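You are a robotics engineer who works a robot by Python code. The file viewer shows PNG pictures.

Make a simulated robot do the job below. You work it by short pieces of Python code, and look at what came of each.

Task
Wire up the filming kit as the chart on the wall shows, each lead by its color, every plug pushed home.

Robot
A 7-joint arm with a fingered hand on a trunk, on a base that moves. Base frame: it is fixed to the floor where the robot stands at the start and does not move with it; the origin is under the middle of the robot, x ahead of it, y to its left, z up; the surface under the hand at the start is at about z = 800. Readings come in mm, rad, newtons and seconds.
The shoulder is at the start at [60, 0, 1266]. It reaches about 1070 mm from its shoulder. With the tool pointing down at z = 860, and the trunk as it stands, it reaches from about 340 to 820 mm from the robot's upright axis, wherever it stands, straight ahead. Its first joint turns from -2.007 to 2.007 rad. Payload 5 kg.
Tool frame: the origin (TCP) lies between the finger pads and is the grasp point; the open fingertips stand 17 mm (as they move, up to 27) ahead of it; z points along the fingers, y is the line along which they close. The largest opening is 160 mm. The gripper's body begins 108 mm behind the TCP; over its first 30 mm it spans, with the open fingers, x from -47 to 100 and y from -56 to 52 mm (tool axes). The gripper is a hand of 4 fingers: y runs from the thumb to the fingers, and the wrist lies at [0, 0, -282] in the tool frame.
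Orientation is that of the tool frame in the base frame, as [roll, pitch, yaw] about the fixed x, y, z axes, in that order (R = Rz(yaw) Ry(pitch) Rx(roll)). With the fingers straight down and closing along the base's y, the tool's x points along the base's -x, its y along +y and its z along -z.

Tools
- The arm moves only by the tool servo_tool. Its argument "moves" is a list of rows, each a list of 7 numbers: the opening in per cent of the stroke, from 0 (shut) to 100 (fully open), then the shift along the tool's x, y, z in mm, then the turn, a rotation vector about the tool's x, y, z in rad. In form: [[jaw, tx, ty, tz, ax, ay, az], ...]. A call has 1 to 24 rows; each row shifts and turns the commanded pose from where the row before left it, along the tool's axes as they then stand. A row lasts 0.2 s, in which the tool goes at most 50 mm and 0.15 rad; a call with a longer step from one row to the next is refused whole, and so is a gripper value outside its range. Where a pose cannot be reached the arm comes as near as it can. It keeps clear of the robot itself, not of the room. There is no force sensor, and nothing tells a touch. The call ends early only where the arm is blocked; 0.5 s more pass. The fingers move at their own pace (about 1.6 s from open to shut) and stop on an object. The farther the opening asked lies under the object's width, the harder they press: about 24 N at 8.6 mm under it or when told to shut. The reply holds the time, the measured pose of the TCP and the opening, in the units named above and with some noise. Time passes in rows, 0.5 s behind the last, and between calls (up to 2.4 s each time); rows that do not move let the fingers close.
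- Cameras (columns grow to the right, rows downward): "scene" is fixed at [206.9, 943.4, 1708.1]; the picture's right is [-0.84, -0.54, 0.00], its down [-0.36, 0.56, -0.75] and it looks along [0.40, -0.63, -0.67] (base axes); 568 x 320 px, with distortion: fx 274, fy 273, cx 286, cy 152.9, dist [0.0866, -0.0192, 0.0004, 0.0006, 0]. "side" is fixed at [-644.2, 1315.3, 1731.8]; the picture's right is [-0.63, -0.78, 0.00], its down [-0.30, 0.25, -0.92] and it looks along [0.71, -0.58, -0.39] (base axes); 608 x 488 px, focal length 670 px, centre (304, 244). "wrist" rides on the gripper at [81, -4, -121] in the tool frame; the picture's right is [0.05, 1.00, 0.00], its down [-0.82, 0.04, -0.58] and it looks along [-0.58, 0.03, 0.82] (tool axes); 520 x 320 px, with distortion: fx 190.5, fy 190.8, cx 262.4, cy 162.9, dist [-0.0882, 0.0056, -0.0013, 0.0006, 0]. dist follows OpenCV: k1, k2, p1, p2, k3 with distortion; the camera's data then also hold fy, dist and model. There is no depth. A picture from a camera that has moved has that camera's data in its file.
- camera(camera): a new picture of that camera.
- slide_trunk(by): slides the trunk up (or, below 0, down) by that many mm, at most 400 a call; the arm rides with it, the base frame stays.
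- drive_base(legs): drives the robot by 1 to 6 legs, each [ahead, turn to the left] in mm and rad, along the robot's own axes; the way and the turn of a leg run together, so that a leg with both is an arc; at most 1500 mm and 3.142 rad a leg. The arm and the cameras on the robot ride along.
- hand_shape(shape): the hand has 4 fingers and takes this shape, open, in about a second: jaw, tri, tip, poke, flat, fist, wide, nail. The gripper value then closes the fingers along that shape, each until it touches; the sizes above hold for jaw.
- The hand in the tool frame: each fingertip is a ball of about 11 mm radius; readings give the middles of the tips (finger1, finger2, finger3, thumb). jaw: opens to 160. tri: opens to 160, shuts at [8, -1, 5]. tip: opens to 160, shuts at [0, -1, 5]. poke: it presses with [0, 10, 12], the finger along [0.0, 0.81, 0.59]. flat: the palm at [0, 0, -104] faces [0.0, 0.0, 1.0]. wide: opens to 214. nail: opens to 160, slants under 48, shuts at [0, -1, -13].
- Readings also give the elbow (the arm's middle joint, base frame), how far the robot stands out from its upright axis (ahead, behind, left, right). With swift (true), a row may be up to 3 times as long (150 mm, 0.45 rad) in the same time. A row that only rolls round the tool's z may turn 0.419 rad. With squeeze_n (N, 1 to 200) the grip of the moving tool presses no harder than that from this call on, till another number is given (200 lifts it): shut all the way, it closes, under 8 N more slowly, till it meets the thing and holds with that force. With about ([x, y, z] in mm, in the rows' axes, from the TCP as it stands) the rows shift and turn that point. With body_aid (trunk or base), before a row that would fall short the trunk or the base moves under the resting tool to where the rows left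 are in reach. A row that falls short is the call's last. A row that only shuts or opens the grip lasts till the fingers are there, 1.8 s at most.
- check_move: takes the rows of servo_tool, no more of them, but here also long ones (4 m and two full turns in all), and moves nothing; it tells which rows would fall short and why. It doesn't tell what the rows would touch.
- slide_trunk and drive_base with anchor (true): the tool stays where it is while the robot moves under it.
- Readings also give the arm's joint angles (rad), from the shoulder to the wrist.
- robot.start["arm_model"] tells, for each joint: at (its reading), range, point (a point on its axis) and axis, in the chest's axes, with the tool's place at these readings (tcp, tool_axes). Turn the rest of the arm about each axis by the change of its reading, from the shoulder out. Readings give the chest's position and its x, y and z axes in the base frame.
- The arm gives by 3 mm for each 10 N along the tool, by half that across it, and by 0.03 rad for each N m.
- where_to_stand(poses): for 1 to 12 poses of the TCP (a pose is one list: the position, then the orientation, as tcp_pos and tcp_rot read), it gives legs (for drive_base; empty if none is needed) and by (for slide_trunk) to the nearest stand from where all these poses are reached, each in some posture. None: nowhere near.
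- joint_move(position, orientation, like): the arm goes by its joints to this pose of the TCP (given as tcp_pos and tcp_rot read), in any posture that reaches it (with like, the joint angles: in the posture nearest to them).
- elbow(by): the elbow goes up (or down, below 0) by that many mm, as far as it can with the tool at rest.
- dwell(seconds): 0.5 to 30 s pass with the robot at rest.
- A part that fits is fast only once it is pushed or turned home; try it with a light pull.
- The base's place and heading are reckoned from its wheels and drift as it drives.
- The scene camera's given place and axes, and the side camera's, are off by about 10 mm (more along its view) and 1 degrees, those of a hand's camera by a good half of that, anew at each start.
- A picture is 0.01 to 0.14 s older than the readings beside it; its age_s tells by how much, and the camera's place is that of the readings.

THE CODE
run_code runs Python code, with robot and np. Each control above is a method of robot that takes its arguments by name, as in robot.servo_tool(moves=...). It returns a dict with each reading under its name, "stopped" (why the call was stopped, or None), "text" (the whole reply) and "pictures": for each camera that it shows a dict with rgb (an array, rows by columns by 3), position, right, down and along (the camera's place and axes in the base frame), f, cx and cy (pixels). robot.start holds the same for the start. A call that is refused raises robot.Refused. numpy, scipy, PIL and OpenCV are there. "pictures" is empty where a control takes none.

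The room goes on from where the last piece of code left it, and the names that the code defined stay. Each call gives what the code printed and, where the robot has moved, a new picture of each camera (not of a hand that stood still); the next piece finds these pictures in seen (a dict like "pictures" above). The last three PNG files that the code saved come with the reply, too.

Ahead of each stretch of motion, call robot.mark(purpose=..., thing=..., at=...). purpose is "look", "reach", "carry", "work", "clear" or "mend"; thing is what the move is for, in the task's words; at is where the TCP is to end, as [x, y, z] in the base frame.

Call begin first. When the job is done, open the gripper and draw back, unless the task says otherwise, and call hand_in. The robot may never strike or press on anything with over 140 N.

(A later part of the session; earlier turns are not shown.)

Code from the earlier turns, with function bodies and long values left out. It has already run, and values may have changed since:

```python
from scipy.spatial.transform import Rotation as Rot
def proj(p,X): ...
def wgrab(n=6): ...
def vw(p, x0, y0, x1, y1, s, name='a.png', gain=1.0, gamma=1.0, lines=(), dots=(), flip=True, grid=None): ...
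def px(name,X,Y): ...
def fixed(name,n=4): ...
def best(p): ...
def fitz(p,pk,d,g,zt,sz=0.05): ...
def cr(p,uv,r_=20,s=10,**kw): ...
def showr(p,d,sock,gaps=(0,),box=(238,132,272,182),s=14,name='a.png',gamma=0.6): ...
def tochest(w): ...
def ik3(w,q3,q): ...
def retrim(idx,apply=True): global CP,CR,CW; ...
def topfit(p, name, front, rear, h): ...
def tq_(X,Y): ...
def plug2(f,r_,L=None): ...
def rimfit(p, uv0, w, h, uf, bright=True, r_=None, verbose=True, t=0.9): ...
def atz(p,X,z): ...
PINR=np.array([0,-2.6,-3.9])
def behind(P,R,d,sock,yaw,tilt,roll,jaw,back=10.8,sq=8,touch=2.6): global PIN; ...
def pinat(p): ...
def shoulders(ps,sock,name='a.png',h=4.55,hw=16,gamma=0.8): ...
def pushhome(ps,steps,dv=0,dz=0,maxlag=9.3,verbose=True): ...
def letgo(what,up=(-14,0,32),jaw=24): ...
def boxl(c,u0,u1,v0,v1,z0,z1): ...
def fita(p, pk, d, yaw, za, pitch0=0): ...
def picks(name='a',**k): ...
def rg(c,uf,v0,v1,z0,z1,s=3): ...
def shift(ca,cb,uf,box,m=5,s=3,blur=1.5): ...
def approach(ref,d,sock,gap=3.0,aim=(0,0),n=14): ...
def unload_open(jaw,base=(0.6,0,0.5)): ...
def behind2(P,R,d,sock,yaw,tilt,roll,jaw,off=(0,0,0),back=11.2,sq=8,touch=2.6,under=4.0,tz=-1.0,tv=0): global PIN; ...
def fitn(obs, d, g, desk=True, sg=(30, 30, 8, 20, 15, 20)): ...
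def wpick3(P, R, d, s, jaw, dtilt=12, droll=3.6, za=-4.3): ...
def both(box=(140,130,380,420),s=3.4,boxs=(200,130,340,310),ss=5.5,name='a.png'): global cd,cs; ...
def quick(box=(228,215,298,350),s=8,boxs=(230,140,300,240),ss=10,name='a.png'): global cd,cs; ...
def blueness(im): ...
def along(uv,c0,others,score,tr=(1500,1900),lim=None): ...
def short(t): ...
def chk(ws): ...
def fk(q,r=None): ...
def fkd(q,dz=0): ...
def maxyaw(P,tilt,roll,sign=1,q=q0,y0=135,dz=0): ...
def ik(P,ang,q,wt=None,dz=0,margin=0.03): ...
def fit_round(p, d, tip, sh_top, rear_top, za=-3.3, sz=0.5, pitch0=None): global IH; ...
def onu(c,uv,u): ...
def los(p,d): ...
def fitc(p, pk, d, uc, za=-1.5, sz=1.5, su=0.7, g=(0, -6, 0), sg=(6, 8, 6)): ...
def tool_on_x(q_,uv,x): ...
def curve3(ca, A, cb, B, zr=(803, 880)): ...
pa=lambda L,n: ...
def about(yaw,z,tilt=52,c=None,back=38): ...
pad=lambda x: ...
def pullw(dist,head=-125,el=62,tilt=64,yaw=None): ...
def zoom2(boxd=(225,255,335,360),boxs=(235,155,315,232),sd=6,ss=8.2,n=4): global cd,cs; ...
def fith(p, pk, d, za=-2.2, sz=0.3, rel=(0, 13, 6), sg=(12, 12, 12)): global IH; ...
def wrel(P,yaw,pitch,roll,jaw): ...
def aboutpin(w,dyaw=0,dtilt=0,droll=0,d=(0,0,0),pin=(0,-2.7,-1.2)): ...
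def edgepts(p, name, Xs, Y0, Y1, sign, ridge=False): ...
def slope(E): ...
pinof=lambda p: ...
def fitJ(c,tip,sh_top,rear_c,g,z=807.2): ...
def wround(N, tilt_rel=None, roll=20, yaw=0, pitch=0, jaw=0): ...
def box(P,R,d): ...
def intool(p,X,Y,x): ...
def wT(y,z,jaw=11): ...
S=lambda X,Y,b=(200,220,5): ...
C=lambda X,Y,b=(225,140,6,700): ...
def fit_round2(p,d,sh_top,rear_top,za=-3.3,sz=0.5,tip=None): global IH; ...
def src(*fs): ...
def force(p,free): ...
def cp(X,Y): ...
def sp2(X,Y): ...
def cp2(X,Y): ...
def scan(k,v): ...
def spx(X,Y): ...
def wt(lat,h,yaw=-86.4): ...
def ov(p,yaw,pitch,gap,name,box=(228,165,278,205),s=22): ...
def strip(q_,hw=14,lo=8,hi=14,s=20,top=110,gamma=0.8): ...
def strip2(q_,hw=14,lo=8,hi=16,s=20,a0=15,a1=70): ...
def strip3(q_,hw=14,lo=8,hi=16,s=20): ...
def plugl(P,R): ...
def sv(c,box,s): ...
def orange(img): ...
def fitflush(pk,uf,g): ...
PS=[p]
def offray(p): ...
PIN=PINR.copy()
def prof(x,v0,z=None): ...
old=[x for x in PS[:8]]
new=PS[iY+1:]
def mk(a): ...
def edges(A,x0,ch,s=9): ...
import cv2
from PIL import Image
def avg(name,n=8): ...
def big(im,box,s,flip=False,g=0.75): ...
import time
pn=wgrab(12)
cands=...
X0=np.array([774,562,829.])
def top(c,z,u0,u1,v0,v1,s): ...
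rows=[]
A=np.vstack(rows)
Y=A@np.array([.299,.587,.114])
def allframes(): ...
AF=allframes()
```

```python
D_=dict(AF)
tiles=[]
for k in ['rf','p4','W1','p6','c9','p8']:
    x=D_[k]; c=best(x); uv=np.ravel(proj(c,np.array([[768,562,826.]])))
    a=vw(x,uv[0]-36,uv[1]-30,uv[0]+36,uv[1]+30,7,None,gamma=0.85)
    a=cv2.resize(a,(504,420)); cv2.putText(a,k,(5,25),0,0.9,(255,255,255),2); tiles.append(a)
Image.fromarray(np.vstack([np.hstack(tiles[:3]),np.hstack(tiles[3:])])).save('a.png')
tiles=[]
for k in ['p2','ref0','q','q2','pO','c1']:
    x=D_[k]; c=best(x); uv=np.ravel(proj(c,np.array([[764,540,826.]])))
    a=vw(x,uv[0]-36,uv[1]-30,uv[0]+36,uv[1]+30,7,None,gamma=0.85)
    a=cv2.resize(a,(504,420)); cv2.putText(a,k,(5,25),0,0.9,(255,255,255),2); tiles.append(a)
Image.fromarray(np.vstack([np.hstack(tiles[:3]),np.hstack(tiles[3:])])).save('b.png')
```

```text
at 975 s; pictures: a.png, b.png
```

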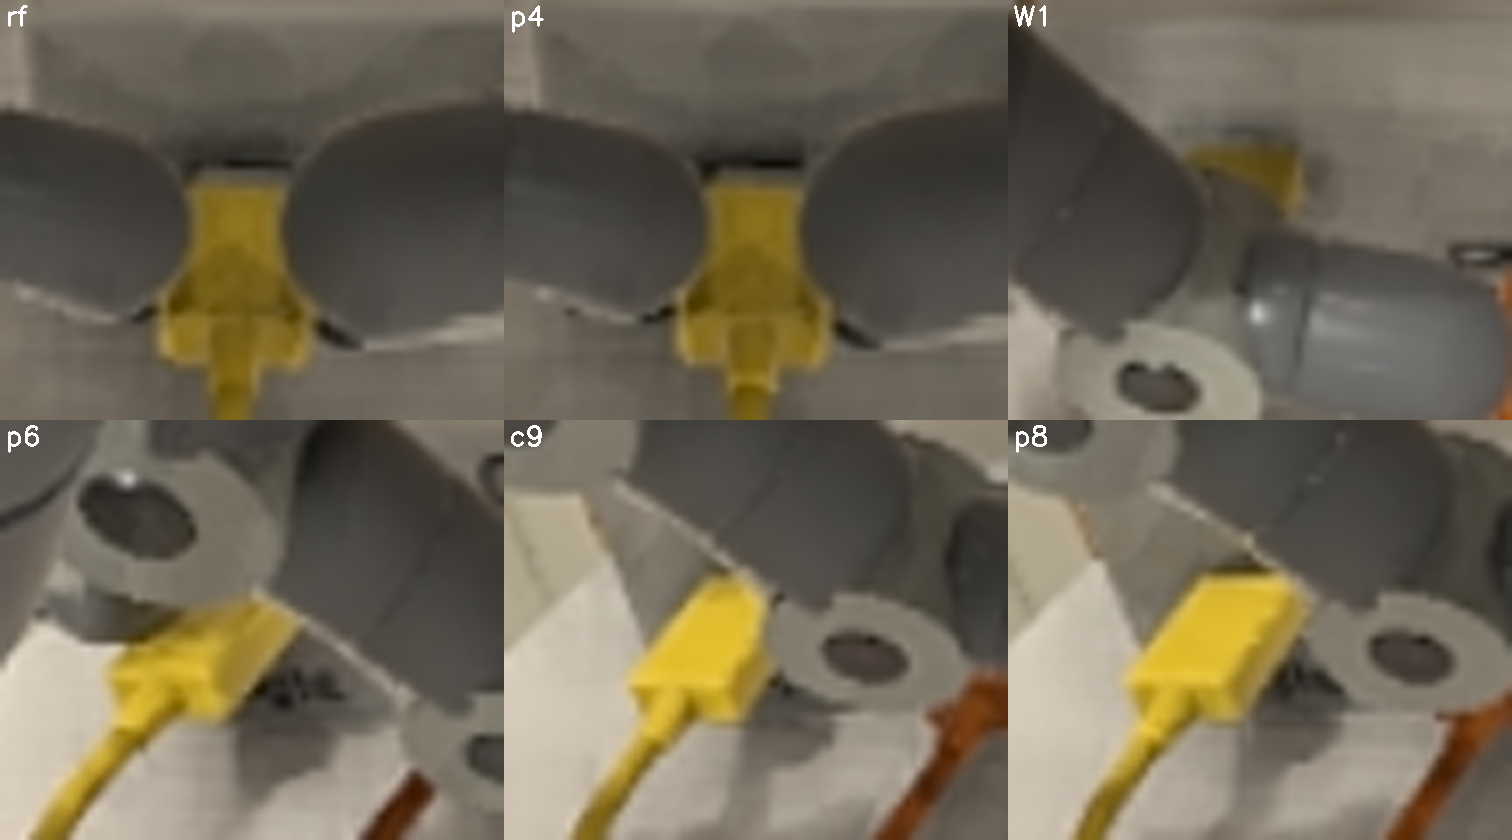

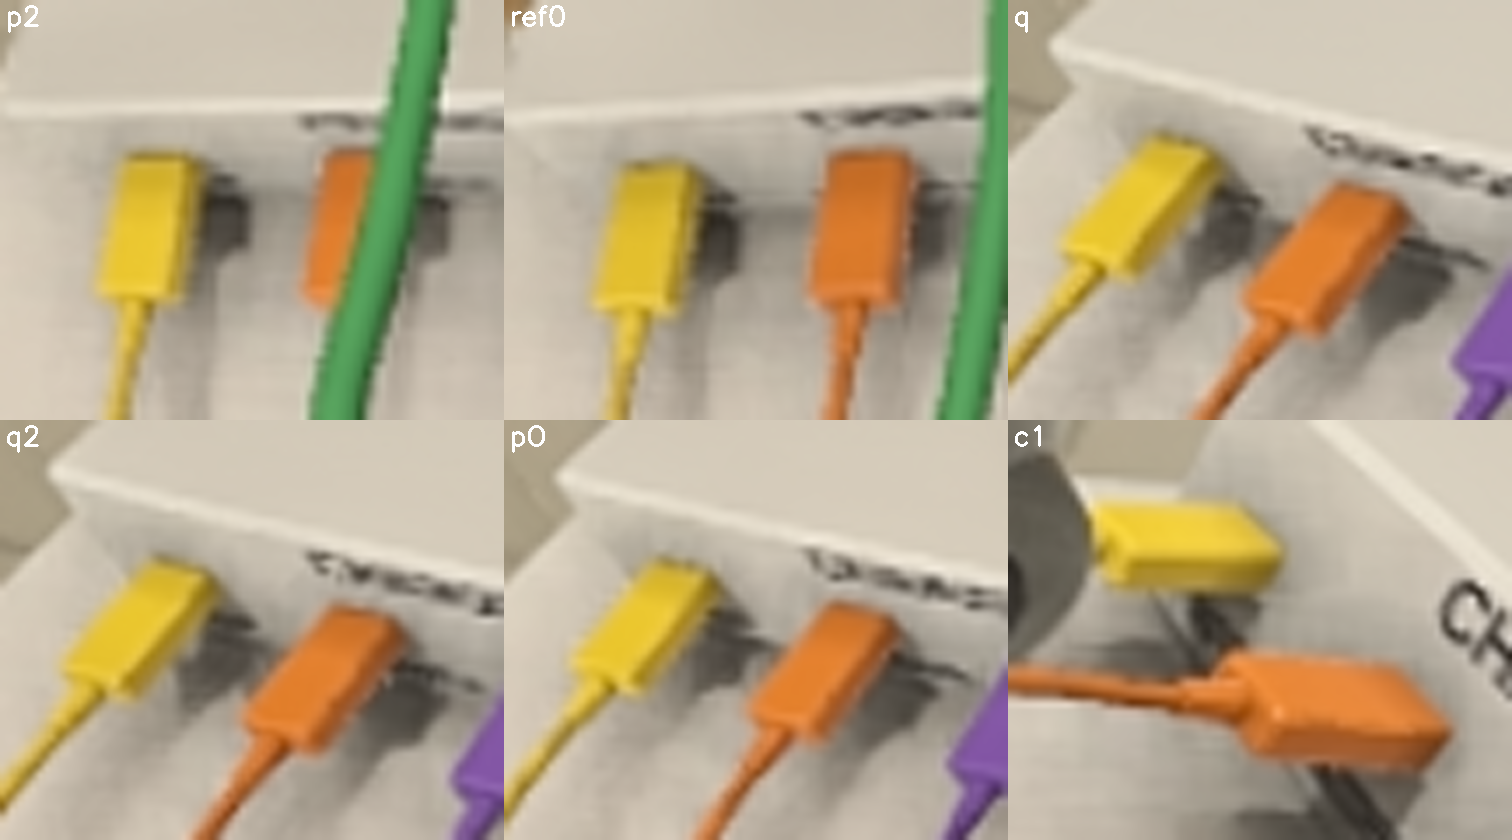

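```python
print('PIN',PIN)
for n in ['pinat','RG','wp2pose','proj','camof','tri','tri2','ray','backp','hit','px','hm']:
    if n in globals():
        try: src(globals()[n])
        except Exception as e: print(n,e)
for i,x in enumerate(PS):
    print(i,'CW',x['CW'].round(1),'pin',np.round(pinat(x),1),'lag',(x['TP']-x['CP']).round(1),'tips',x['tips'][[1,3]].round(1).tolist())
for k in ['rf','p4','p6','W1']:
    x=D_[k]; print(k,'CW',x['CW'].round(1),'pin',np.round(pinat(x),1),'lag',(x['TP']-x['CP']).round(1),'tips',x['tips'].round(1).tolist())
import types
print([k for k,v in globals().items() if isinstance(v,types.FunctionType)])
```

```text
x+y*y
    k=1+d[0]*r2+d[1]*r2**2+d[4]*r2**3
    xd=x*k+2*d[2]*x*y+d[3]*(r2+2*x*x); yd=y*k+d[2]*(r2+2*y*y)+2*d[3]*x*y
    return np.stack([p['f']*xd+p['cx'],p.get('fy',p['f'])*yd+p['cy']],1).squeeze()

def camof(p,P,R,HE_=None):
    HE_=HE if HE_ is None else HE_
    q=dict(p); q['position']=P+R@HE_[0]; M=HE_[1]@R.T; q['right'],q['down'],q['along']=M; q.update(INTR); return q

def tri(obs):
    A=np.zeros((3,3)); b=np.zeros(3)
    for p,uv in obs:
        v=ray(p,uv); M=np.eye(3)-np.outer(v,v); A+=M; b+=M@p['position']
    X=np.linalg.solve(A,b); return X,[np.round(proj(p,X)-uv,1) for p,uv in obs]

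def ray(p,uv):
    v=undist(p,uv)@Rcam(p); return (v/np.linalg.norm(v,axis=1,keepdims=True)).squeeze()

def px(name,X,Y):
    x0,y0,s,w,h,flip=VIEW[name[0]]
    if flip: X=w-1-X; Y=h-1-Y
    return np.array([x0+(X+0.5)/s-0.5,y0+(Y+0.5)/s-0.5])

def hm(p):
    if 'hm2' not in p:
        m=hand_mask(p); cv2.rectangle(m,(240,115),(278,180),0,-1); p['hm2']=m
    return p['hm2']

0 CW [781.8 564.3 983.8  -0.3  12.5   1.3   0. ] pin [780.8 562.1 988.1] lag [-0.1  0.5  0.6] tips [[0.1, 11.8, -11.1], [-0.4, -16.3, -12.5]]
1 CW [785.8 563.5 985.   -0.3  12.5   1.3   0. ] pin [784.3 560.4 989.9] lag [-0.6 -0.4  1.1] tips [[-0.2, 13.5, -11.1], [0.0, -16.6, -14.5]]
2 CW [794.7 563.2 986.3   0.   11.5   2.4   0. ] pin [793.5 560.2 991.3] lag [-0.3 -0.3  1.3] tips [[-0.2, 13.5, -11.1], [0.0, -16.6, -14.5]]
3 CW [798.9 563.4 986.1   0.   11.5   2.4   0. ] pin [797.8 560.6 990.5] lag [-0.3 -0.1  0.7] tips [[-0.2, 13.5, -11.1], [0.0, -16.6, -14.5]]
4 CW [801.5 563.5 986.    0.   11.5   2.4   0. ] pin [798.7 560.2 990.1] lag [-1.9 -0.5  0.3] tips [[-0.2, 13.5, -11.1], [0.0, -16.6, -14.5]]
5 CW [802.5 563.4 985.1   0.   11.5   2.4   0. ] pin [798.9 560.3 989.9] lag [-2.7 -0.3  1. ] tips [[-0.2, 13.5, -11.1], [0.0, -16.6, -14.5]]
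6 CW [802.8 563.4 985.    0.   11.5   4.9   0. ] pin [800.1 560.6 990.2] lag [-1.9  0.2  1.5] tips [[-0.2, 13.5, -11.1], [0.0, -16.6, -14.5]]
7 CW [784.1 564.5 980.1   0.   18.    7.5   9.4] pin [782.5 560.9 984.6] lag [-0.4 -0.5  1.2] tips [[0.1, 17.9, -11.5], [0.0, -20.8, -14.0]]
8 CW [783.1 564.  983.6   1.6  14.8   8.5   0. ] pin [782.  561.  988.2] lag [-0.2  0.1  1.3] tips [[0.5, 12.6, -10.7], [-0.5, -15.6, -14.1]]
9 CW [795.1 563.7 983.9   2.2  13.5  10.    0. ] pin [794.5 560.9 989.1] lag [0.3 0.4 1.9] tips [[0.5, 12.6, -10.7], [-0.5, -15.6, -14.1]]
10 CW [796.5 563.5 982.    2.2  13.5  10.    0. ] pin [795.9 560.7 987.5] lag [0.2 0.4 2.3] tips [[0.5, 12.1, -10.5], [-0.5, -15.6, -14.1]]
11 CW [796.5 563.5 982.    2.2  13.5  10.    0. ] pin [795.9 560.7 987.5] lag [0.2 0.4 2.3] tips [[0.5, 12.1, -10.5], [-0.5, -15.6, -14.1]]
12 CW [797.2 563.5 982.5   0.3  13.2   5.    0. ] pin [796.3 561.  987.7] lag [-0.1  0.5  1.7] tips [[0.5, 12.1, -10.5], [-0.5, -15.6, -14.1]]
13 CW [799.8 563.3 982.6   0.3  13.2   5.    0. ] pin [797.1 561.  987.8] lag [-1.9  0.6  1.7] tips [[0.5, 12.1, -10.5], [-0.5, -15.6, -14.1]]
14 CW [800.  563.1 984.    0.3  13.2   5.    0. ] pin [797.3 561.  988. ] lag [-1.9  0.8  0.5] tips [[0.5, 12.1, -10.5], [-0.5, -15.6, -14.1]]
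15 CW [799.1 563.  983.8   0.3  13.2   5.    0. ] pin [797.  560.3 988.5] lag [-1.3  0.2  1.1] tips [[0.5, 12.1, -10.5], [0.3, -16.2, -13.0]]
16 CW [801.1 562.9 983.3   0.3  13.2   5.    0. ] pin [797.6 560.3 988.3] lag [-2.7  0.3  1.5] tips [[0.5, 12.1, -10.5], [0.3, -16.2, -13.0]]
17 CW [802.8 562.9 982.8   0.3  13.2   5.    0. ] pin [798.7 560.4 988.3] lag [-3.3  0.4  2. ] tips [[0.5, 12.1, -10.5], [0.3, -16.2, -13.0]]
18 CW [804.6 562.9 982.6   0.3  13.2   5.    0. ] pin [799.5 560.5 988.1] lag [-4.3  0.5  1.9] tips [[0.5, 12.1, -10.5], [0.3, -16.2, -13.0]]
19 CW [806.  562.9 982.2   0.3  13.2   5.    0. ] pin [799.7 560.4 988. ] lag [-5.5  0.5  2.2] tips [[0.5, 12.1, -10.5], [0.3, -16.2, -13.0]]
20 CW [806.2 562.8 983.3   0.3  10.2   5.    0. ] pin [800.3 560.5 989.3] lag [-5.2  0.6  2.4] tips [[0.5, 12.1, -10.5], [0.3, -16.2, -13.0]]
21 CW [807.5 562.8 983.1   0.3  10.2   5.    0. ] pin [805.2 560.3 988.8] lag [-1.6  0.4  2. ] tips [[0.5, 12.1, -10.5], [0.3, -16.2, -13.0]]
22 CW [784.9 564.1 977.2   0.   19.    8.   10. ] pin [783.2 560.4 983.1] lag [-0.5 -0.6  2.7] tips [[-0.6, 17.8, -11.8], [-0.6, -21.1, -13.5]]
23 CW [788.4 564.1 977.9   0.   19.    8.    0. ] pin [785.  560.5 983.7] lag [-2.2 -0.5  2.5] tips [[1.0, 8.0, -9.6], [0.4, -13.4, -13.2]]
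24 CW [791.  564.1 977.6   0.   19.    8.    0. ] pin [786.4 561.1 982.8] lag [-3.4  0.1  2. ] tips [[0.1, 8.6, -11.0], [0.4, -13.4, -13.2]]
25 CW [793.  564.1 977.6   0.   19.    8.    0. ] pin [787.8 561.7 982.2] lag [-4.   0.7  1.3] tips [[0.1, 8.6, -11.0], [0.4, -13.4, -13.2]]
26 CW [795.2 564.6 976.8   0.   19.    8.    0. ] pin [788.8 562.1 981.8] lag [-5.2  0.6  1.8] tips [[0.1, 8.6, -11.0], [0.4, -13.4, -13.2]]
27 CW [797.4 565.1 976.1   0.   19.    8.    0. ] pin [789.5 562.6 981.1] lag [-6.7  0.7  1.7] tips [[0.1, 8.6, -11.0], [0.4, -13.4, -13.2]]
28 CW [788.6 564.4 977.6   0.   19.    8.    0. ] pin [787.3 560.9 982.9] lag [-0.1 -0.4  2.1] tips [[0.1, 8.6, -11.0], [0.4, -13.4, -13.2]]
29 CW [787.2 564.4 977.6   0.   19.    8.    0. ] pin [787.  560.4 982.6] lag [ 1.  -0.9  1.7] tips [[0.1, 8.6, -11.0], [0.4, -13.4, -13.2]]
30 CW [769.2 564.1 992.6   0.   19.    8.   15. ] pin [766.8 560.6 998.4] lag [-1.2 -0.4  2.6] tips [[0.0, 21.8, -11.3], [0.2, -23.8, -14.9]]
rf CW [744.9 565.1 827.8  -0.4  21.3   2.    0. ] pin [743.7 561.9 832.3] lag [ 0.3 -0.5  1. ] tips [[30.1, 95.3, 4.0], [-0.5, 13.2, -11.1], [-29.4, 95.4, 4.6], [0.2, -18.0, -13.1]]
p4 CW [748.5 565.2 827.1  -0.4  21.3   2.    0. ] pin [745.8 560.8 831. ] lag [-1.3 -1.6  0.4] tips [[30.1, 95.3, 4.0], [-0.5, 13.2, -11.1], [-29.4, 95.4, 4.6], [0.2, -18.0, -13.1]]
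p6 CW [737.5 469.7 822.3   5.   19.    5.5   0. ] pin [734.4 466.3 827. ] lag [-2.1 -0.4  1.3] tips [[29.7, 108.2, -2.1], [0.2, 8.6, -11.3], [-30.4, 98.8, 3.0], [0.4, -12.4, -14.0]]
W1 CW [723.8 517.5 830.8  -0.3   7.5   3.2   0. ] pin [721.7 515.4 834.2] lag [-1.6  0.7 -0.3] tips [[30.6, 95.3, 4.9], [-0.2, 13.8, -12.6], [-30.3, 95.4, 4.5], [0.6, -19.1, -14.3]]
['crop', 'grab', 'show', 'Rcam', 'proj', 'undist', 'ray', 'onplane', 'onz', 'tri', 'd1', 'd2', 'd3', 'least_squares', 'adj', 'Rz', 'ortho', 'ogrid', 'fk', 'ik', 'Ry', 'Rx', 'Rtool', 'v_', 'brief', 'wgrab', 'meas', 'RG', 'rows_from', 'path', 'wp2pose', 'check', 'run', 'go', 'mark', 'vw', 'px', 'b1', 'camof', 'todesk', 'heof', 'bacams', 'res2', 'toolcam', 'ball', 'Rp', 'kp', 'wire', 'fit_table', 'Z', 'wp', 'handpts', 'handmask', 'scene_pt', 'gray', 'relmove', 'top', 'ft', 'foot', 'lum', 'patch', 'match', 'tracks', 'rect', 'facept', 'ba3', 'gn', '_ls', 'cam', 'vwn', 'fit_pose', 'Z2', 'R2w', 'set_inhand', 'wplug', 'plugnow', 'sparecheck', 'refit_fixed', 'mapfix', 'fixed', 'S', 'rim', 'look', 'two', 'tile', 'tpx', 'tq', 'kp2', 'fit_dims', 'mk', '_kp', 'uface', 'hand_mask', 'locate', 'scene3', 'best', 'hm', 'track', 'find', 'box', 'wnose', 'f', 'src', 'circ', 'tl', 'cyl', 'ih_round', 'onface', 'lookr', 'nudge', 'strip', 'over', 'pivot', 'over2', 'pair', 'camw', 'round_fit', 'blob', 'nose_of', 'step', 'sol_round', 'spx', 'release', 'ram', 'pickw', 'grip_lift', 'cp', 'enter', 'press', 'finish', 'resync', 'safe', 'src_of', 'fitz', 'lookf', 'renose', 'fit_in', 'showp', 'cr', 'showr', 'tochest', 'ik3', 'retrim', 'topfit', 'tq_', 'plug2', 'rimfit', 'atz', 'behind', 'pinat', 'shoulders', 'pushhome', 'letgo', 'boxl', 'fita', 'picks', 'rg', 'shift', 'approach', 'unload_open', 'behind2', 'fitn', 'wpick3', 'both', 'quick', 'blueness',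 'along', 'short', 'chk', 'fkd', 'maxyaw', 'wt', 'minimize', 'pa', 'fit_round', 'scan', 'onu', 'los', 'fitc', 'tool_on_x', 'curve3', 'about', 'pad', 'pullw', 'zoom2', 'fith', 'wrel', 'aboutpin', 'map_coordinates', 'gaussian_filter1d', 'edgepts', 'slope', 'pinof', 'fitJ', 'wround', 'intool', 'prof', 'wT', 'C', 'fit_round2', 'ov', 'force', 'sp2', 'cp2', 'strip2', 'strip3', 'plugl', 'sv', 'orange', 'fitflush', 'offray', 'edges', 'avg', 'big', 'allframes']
at 975 s; pictures: none, as the robot has not moved
```

```python
print('PIN',PIN)
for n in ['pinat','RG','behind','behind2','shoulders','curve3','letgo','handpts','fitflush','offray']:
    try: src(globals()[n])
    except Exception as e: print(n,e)
cd=fixed('side',6); cs=fixed('scene',6)
vw(cd,130,285,230,395,11,'b.png',flip=False,gamma=0.8)
vw(cs,170,225,280,305,11,'c.png',flip=False,gamma=0.8)
_=vw(pn,245,10,335,195,7,'a.png',gamma=0.9)
```

```text
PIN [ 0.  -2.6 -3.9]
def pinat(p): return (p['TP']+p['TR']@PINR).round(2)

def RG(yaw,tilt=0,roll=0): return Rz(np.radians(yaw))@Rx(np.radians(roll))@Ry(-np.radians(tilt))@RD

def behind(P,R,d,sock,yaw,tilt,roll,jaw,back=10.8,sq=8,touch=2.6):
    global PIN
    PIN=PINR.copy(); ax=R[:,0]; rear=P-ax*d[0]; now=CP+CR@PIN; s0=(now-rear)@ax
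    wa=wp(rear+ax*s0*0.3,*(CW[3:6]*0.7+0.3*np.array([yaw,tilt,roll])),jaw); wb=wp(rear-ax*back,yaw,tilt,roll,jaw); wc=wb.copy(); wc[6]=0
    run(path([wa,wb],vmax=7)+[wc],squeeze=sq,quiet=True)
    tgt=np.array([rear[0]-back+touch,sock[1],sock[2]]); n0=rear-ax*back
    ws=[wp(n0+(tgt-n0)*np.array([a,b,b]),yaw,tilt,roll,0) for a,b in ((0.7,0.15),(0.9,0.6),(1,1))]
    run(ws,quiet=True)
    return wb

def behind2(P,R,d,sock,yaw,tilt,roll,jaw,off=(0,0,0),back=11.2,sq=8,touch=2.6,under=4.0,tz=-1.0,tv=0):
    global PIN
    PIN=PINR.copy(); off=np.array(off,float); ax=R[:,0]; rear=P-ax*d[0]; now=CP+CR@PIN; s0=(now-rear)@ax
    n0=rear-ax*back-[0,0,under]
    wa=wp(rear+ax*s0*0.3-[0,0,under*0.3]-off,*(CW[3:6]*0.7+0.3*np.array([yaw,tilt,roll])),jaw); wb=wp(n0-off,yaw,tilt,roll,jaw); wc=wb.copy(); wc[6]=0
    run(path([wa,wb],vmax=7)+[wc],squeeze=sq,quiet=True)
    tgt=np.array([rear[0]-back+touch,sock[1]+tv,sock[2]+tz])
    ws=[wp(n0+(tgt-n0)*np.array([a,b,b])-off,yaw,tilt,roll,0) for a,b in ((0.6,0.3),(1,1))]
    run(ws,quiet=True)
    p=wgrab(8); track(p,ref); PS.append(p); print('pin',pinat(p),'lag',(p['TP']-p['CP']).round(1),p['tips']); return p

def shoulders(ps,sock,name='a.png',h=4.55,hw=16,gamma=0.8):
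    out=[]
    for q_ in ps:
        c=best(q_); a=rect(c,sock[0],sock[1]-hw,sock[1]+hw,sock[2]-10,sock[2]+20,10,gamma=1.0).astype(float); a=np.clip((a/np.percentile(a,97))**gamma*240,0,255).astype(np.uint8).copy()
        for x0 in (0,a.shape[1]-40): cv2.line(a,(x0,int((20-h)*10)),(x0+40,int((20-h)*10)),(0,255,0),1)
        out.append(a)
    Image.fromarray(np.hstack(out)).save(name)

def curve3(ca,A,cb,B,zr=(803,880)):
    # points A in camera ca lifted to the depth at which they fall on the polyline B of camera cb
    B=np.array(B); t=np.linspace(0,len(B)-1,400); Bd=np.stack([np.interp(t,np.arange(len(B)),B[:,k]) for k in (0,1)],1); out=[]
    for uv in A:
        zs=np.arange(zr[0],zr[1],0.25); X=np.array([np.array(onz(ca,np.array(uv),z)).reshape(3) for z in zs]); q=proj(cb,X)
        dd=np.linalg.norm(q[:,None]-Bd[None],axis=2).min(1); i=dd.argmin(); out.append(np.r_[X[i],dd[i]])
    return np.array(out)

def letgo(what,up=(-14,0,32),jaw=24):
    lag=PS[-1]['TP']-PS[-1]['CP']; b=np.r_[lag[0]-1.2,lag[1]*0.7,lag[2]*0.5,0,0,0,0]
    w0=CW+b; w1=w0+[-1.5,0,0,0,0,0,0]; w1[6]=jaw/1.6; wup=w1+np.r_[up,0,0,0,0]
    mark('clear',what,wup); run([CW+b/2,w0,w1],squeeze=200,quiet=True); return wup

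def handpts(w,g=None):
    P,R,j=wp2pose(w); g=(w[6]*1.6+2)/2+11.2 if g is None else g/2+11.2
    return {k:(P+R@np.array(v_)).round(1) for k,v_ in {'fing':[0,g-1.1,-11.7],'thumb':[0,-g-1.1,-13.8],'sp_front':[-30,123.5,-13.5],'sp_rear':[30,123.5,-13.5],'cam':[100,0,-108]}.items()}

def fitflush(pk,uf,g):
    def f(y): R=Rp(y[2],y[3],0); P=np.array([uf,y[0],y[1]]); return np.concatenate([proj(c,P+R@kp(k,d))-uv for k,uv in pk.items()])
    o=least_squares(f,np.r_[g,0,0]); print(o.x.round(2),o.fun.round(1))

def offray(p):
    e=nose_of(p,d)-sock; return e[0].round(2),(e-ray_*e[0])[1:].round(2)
at 975 s; pictures: b.png, c.png, a.png
```

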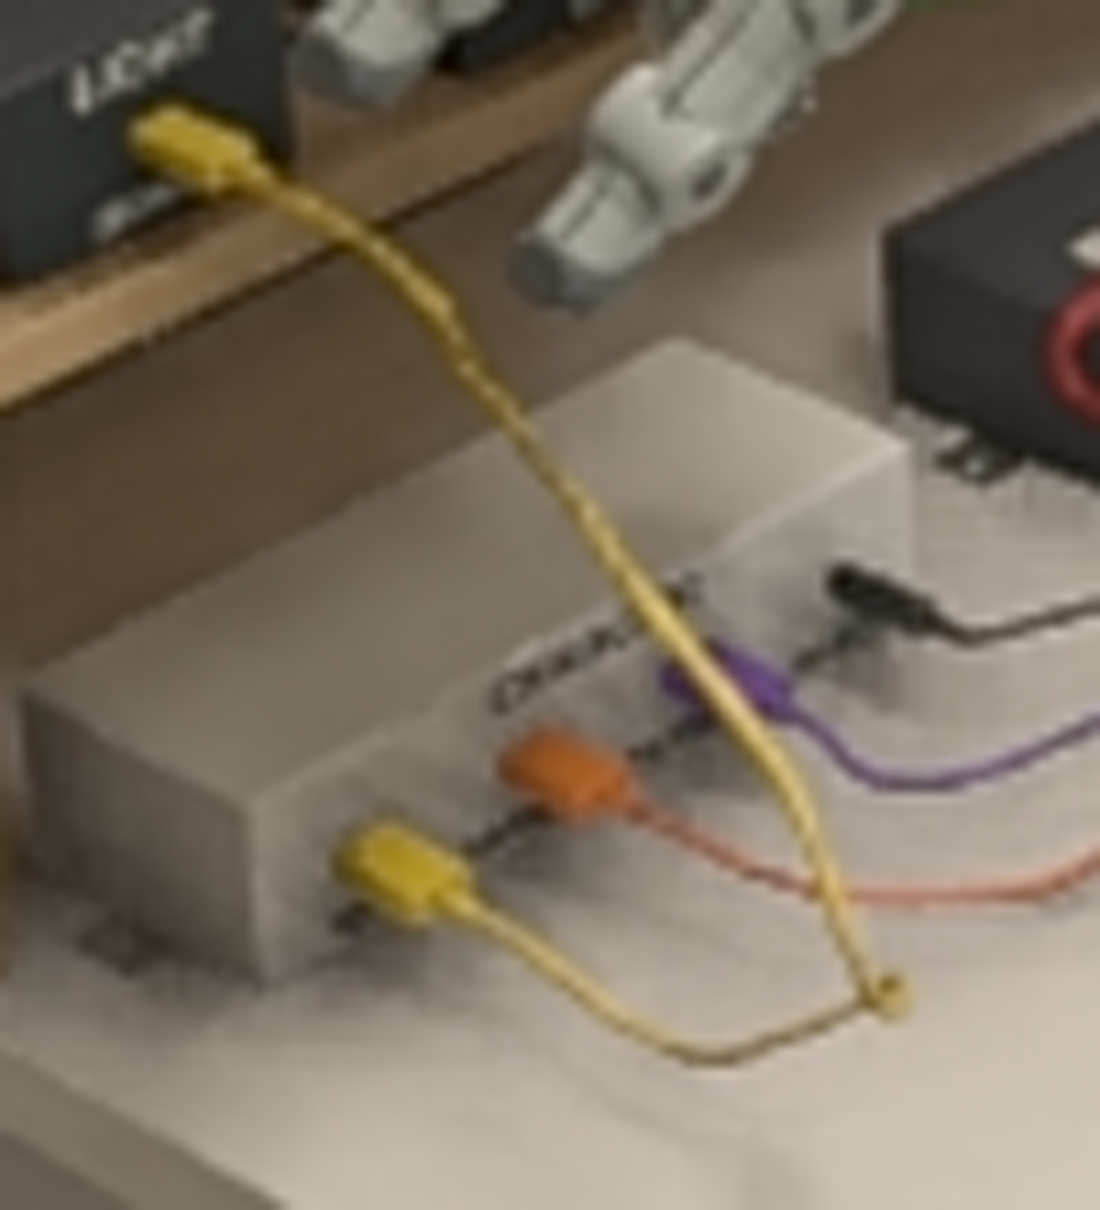

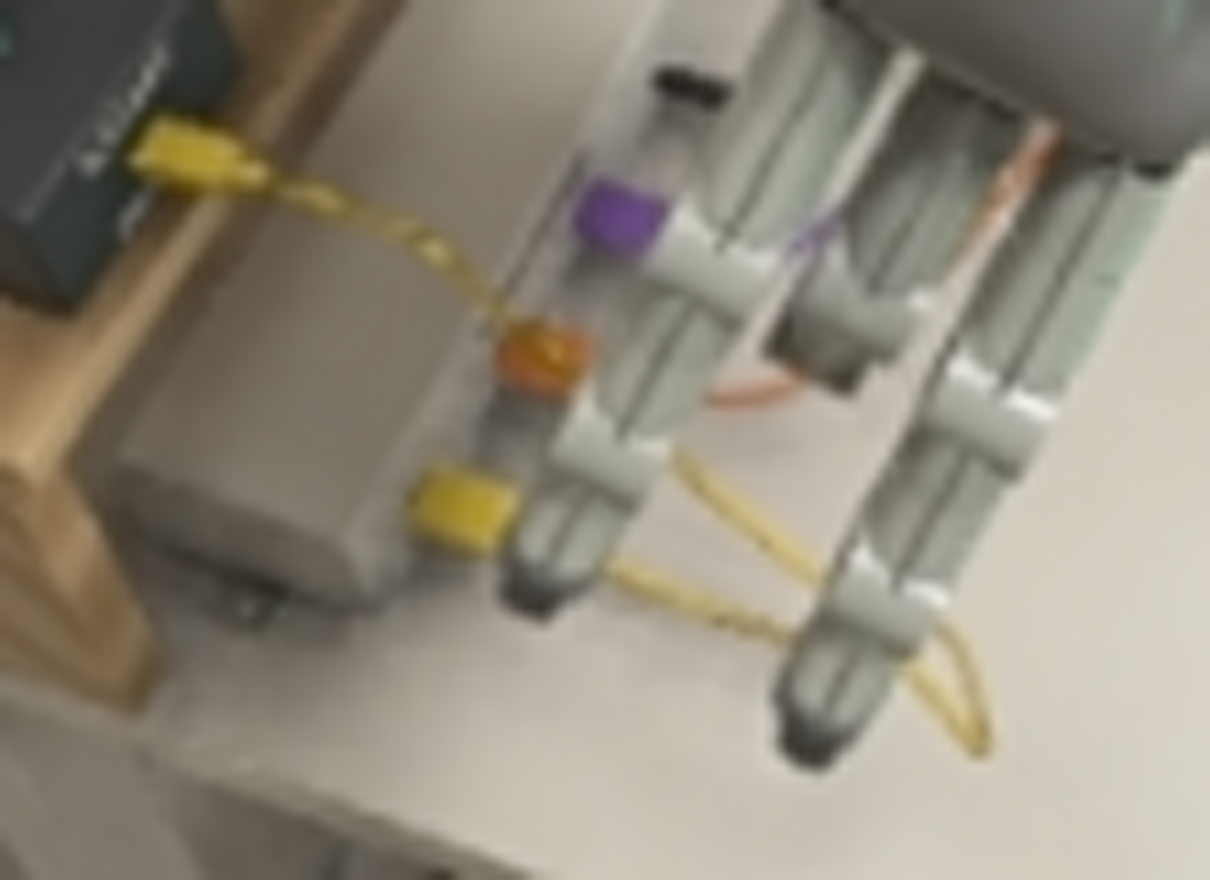

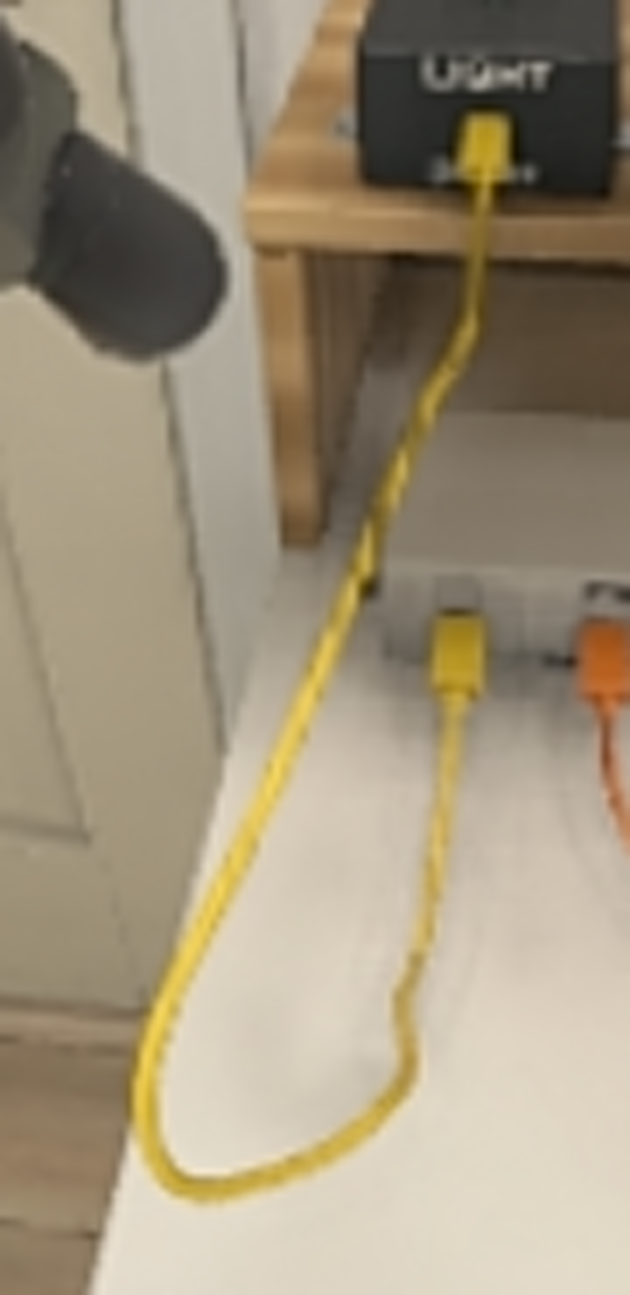

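```python
cn=best(pn)
A1=[(483,200),(478,280),(462,345),(425,410),(385,510),(345,610),(300,720),(250,840),(200,940),(160,1030),(145,1100),(160,1165),(210,1192),(300,1165),(370,1120)]
A2=[(408,1070),(405,1000),(425,930),(440,840),(450,760),(456,700)]
B1=[(265,178),(340,228),(430,300),(470,370),(530,445),(590,520),(650,610),(720,700),(785,780),(825,880),(860,970),(885,1010),(900,995),(885,985),(860,1005),(790,1038)]
B2=[(860,1005),(790,1038),(720,1058),(660,1045),(600,1005),(540,955),(465,905)]
C1=curve3(cn,[px('a',*a) for a in A1],cd,[px('b',*b) for b in B1],zr=(803,1000))
C2=curve3(cn,[px('a',*a) for a in A2],cd,[px('b',*b) for b in B2],zr=(803,860))
print(C1.round(1)); print(C2.round(1))
Sx=[(265,175),(330,205),(430,245),(500,325),(560,365),(680,460),(770,535),(830,585),(950,630),(985,720),(975,750),(920,685),(790,640),(720,620),(610,570),(520,530)]
C3=curve3(cn,[px('a',*a) for a in A1+A2],cs,[px('c',*b) for b in Sx],zr=(803,1000)); print(C3.round(1))
print(PINR)
```

```text
[[784.1 560.  982.5   0.1]
 [756.1 559.2 975.2   0.2]
 [735.3 561.6 969.8   0.1]
 [715.7 568.8 964.8   0.1]
 [688.8 575.1 957.5   0. ]
 [665.6 581.  950.    0.1]
 [642.5 587.  942.2   0.1]
 [618.6 593.  936.    0.2]
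 [599.4 598.7 932.8   0.1]
 [586.3 604.  924.2   0.1]
 [577.9 605.9 914.5   0.1]
 [572.8 603.9 899.2   0. ]
 [572.  595.2 891.    0.4]
 [583.4 580.9 877.2   1.7]
 [598.1 569.  865.2   0.9]]
[[615.2 563.  851.8   1.3]
 [639.4 566.7 835.8   0. ]
 [667.4 564.6 819.2   0. ]
 [696.6 563.2 816.8   0. ]
 [720.7 562.4 821.5   0.1]
 [741.2 562.4 823.8   0.1]]
[[786.2 560.1 981.2   0.1]
 [758.9 559.4 973.2   0.1]
 [737.6 561.8 968.    0.1]
 [719.7 569.3 961.2   0.1]
 [690.6 575.4 955.8   0.1]
 [712.9 590.4 895.2   0. ]
 [642.1 586.9 942.8   0.1]
 [636.  599.  907.8   0.1]
 [594.3 596.4 942.5   0.1]
 [578.9 599.9 940.5   0. ]
 [573.4 603.2 925.5   0.1]
 [573.8 604.5 896.5   0.6]
 [577.  597.8 876.8   1. ]
 [593.3 584.3 851.    0.1]
 [610.7 571.7 834.5   0. ]
 [614.2 562.8 854.    0.1]
 [627.4 564.9 860.    0. ]
 [670.9 565.  812.8   0. ]
 [699.6 563.5 812.    0.1]
 [676.4 558.8 884.2   0. ]
 [686.8 558.3 894.5   0.2]]
[ 0.  -2.6 -3.9]
at 975 s; pictures: none, as the robot has not moved
```

```python
from scipy.special import erf
from scipy.spatial import ConvexHull
import scipy.optimize as so
def sdpoly(P,Q):
    Hh=Q[ConvexHull(Q).vertices]; a=Hh; b=np.roll(Hh,-1,0); e=b-a
    w=P[:,None]-a[None]; t=np.clip((w*e).sum(2)/(e*e).sum(1),0,1); dd=np.linalg.norm(w-t[...,None]*e,axis=2).min(1)
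    ins=((e[:,0]*w[...,1]-e[:,1]*w[...,0])>=0).all(1); return np.where(ins,-dd,dd)
def Rpl(yaw,pitch): return Rot.from_euler('ZY',[yaw,-pitch],degrees=True).as_matrix()   # pitch>0: the rear hangs lower
def model(c,P,y,dims):
    Ln,Wd,Ht,rb=dims; R=Rpl(y[3],y[4]); o=y[:3]
    B=np.array([[x,a*Wd/2,b*Ht/2] for x in (0,-Ln) for a in (-1,1) for b in (-1,1)])@R.T+o
    th=np.linspace(0,2*np.pi,10,endpoint=False)
    Bo=np.array([[x,r*np.cos(t),r*np.sin(t)] for x,r in ((-Ln+2,rb),(-Ln-12,rb*0.8)) for t in th])@R.T+o
    return np.minimum(sdpoly(P,proj(c,B)),sdpoly(P,proj(c,Bo)))
def softm(img,col):
    R,G,B=[img[...,k].astype(float) for k in range(3)]
    Yl=cv2.GaussianBlur(.299*R+.587*G+.114*B,(0,0),0.8)
    if col=='p': return (B-G)/(Yl+60)
    return ((R+G)/2-B)/(Yl+60) if col=='y' else (R-B)/(Yl+60)
D_=dict(allframes()); D_['pn']=pn
views={'c1':D_['c1'],'q':D_['q'],'q2':D_['q2'],'pO':D_['pO'],'ref0':D_['ref0'],'pn':pn}
for i in (8,9,10,12,15,18,20,21,22,24,27,29,30): views['PS%d'%i]=PS[i]
G0={'y':np.array([774,562,825,0,0.]),'o':np.array([774,515,825,0,0.]),'p':np.array([774,468,825,0,0.])}
dims0=np.array([26.3,16,8.5,3.])
OBS=[];tiles=[]
for k,x in views.items():
    c=best(x)
    for col in 'yop':
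        if col=='p' and not k.startswith(('PS','pn')): continue
        uv=proj(c,(G0[col][:3]+[-13,0,0])[None]); xx,yy=np.meshgrid(np.arange(int(uv[0])-24,int(uv[0])+25),np.arange(int(uv[1])-24,int(uv[1])+25))
        P=np.stack([xx.ravel(),yy.ravel()],1).astype(float)
        Ln=dims0[0]; Bx=np.array([[x_,a*8,b*4.2] for x_ in (0,-Ln) for a in (-1,1) for b in (-1,1)])+G0[col][:3]
        sd=sdpoly(P,proj(c,Bx)); keep=(sd<3.5)
        P=P[keep]; m=softm(x['img'],col)[P[:,1].astype(int),P[:,0].astype(int)]
        OBS.append((k,col,c,P,m))
print(len(OBS))
VK=list(views)
def unpack(z):
    Y={col:z[5*i:5*i+5] for i,col in enumerate('yop')}; dil=dict(zip('yop',z[15:18])); return Y,dil,z[18:22],z[22],z[23:].reshape(-1,2)
def resid(z,front=True):
    Y,dil,dims,sg,off=unpack(z); out=[]
    for k,col,c,P,m in OBS:
        s=model(c,P+off[VK.index(k)],Y[col],dims)-dil[col]; f=0.5*(1-erf(s/(sg*1.414)))
        A=np.stack([f,np.ones_like(f)],1); co=np.linalg.lstsq(A,m,rcond=None)[0]; out.append((A@co-m)/co[0]/0.08)
    pri=np.r_[off.ravel()/0.7,(dims-dims0)/[0.5,0.3,0.5,0.4],np.array(list(dil.values()))/0.4]
    return np.r_[np.concatenate(out),pri*3]
z0=np.r_[G0['y'],G0['o'],G0['p'],0,0,0,dims0,0.8,np.zeros(2*len(VK))]
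t0=time.time()
o=so.least_squares(resid,z0,loss='soft_l1',diff_step=None,x_scale=1.0,max_nfev=14)
Y,dil,dims,sg,off=unpack(o.x); print(time.time()-t0)
for col in 'yop': print(col,Y[col].round(2),round(dil[col],2))
print(dims.round(2),sg,off.round(1).tolist(),np.sqrt(np.mean(o.fun**2)))
```

```text
52
162.0423619747162
y [770.36 562.91 826.73   0.98   1.77] 1.56
o [770.64 514.85 827.28   0.4   -1.73] 1.46
p [770.75 467.03 827.68   1.33   0.62] 1.28
[23.48 12.64  4.83  1.72] 1.297719176524501 [[2.4, 0.2], [-0.4, 1.5], [-0.2, 1.1], [-0.4, 1.4], [0.7, 0.6], [-0.2, 1.0], [0.2, -0.1], [0.1, -0.1], [0.3, -0.2], [0.0, -0.2], [0.2, -0.1], [-0.0, -0.8], [0.0, -0.5], [0.0, -0.4], [0.0, -0.0], [-0.1, -0.2], [-0.1, -0.2], [-0.1, -0.0], [0.1, 0.2]] 0.7866670453612009
at 975 s; pictures: none, as the robot has not moved
```

```python
def resid2(z):
    r=resid(z); Y,dil,dims,sg,off=unpack(z)
    return r
z1=o.x.copy()
fixd=np.array([26.3,16,8.3,2.9]); idx=[i for i in range(len(z1)) if not 18<=i<22]
for i in range(3): z1[5*i]+=1.4; z1[15+i]-=1.1
z1[18:22]=fixd
def r3(w):
    z=z1.copy(); z[idx]=w; return resid(z)
o2=so.least_squares(r3,z1[idx],loss='soft_l1',max_nfev=14)
z2=z1.copy(); z2[idx]=o2.x; Y,dil,dims,sg,off=unpack(z2)
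for col in 'yop':
    R_=Rpl(*Y[col][3:5]); print(col,Y[col].round(2),'dil',round(dil[col],2),'centre',(Y[col][:3]+R_@[-13.15,0,0]).round(2))
print(sg,np.sqrt(np.mean(o2.fun**2)))
```

```text
y [773.16 566.65 821.97   1.52   0.81] dil 0.18 centre [760.01 566.3  821.79]
o [773.45 517.8  822.63   1.01  -2.48] dil -0.01 centre [760.31 517.57 823.2 ]
p [773.82 468.88 822.36   1.23  -2.03] dil -0.29 centre [760.68 468.6  822.82]
1.2882262528114212 0.8500932924386841
at 975 s; pictures: none, as the robot has not moved
```

Request:
hand_in()

```text
Handed in.
```

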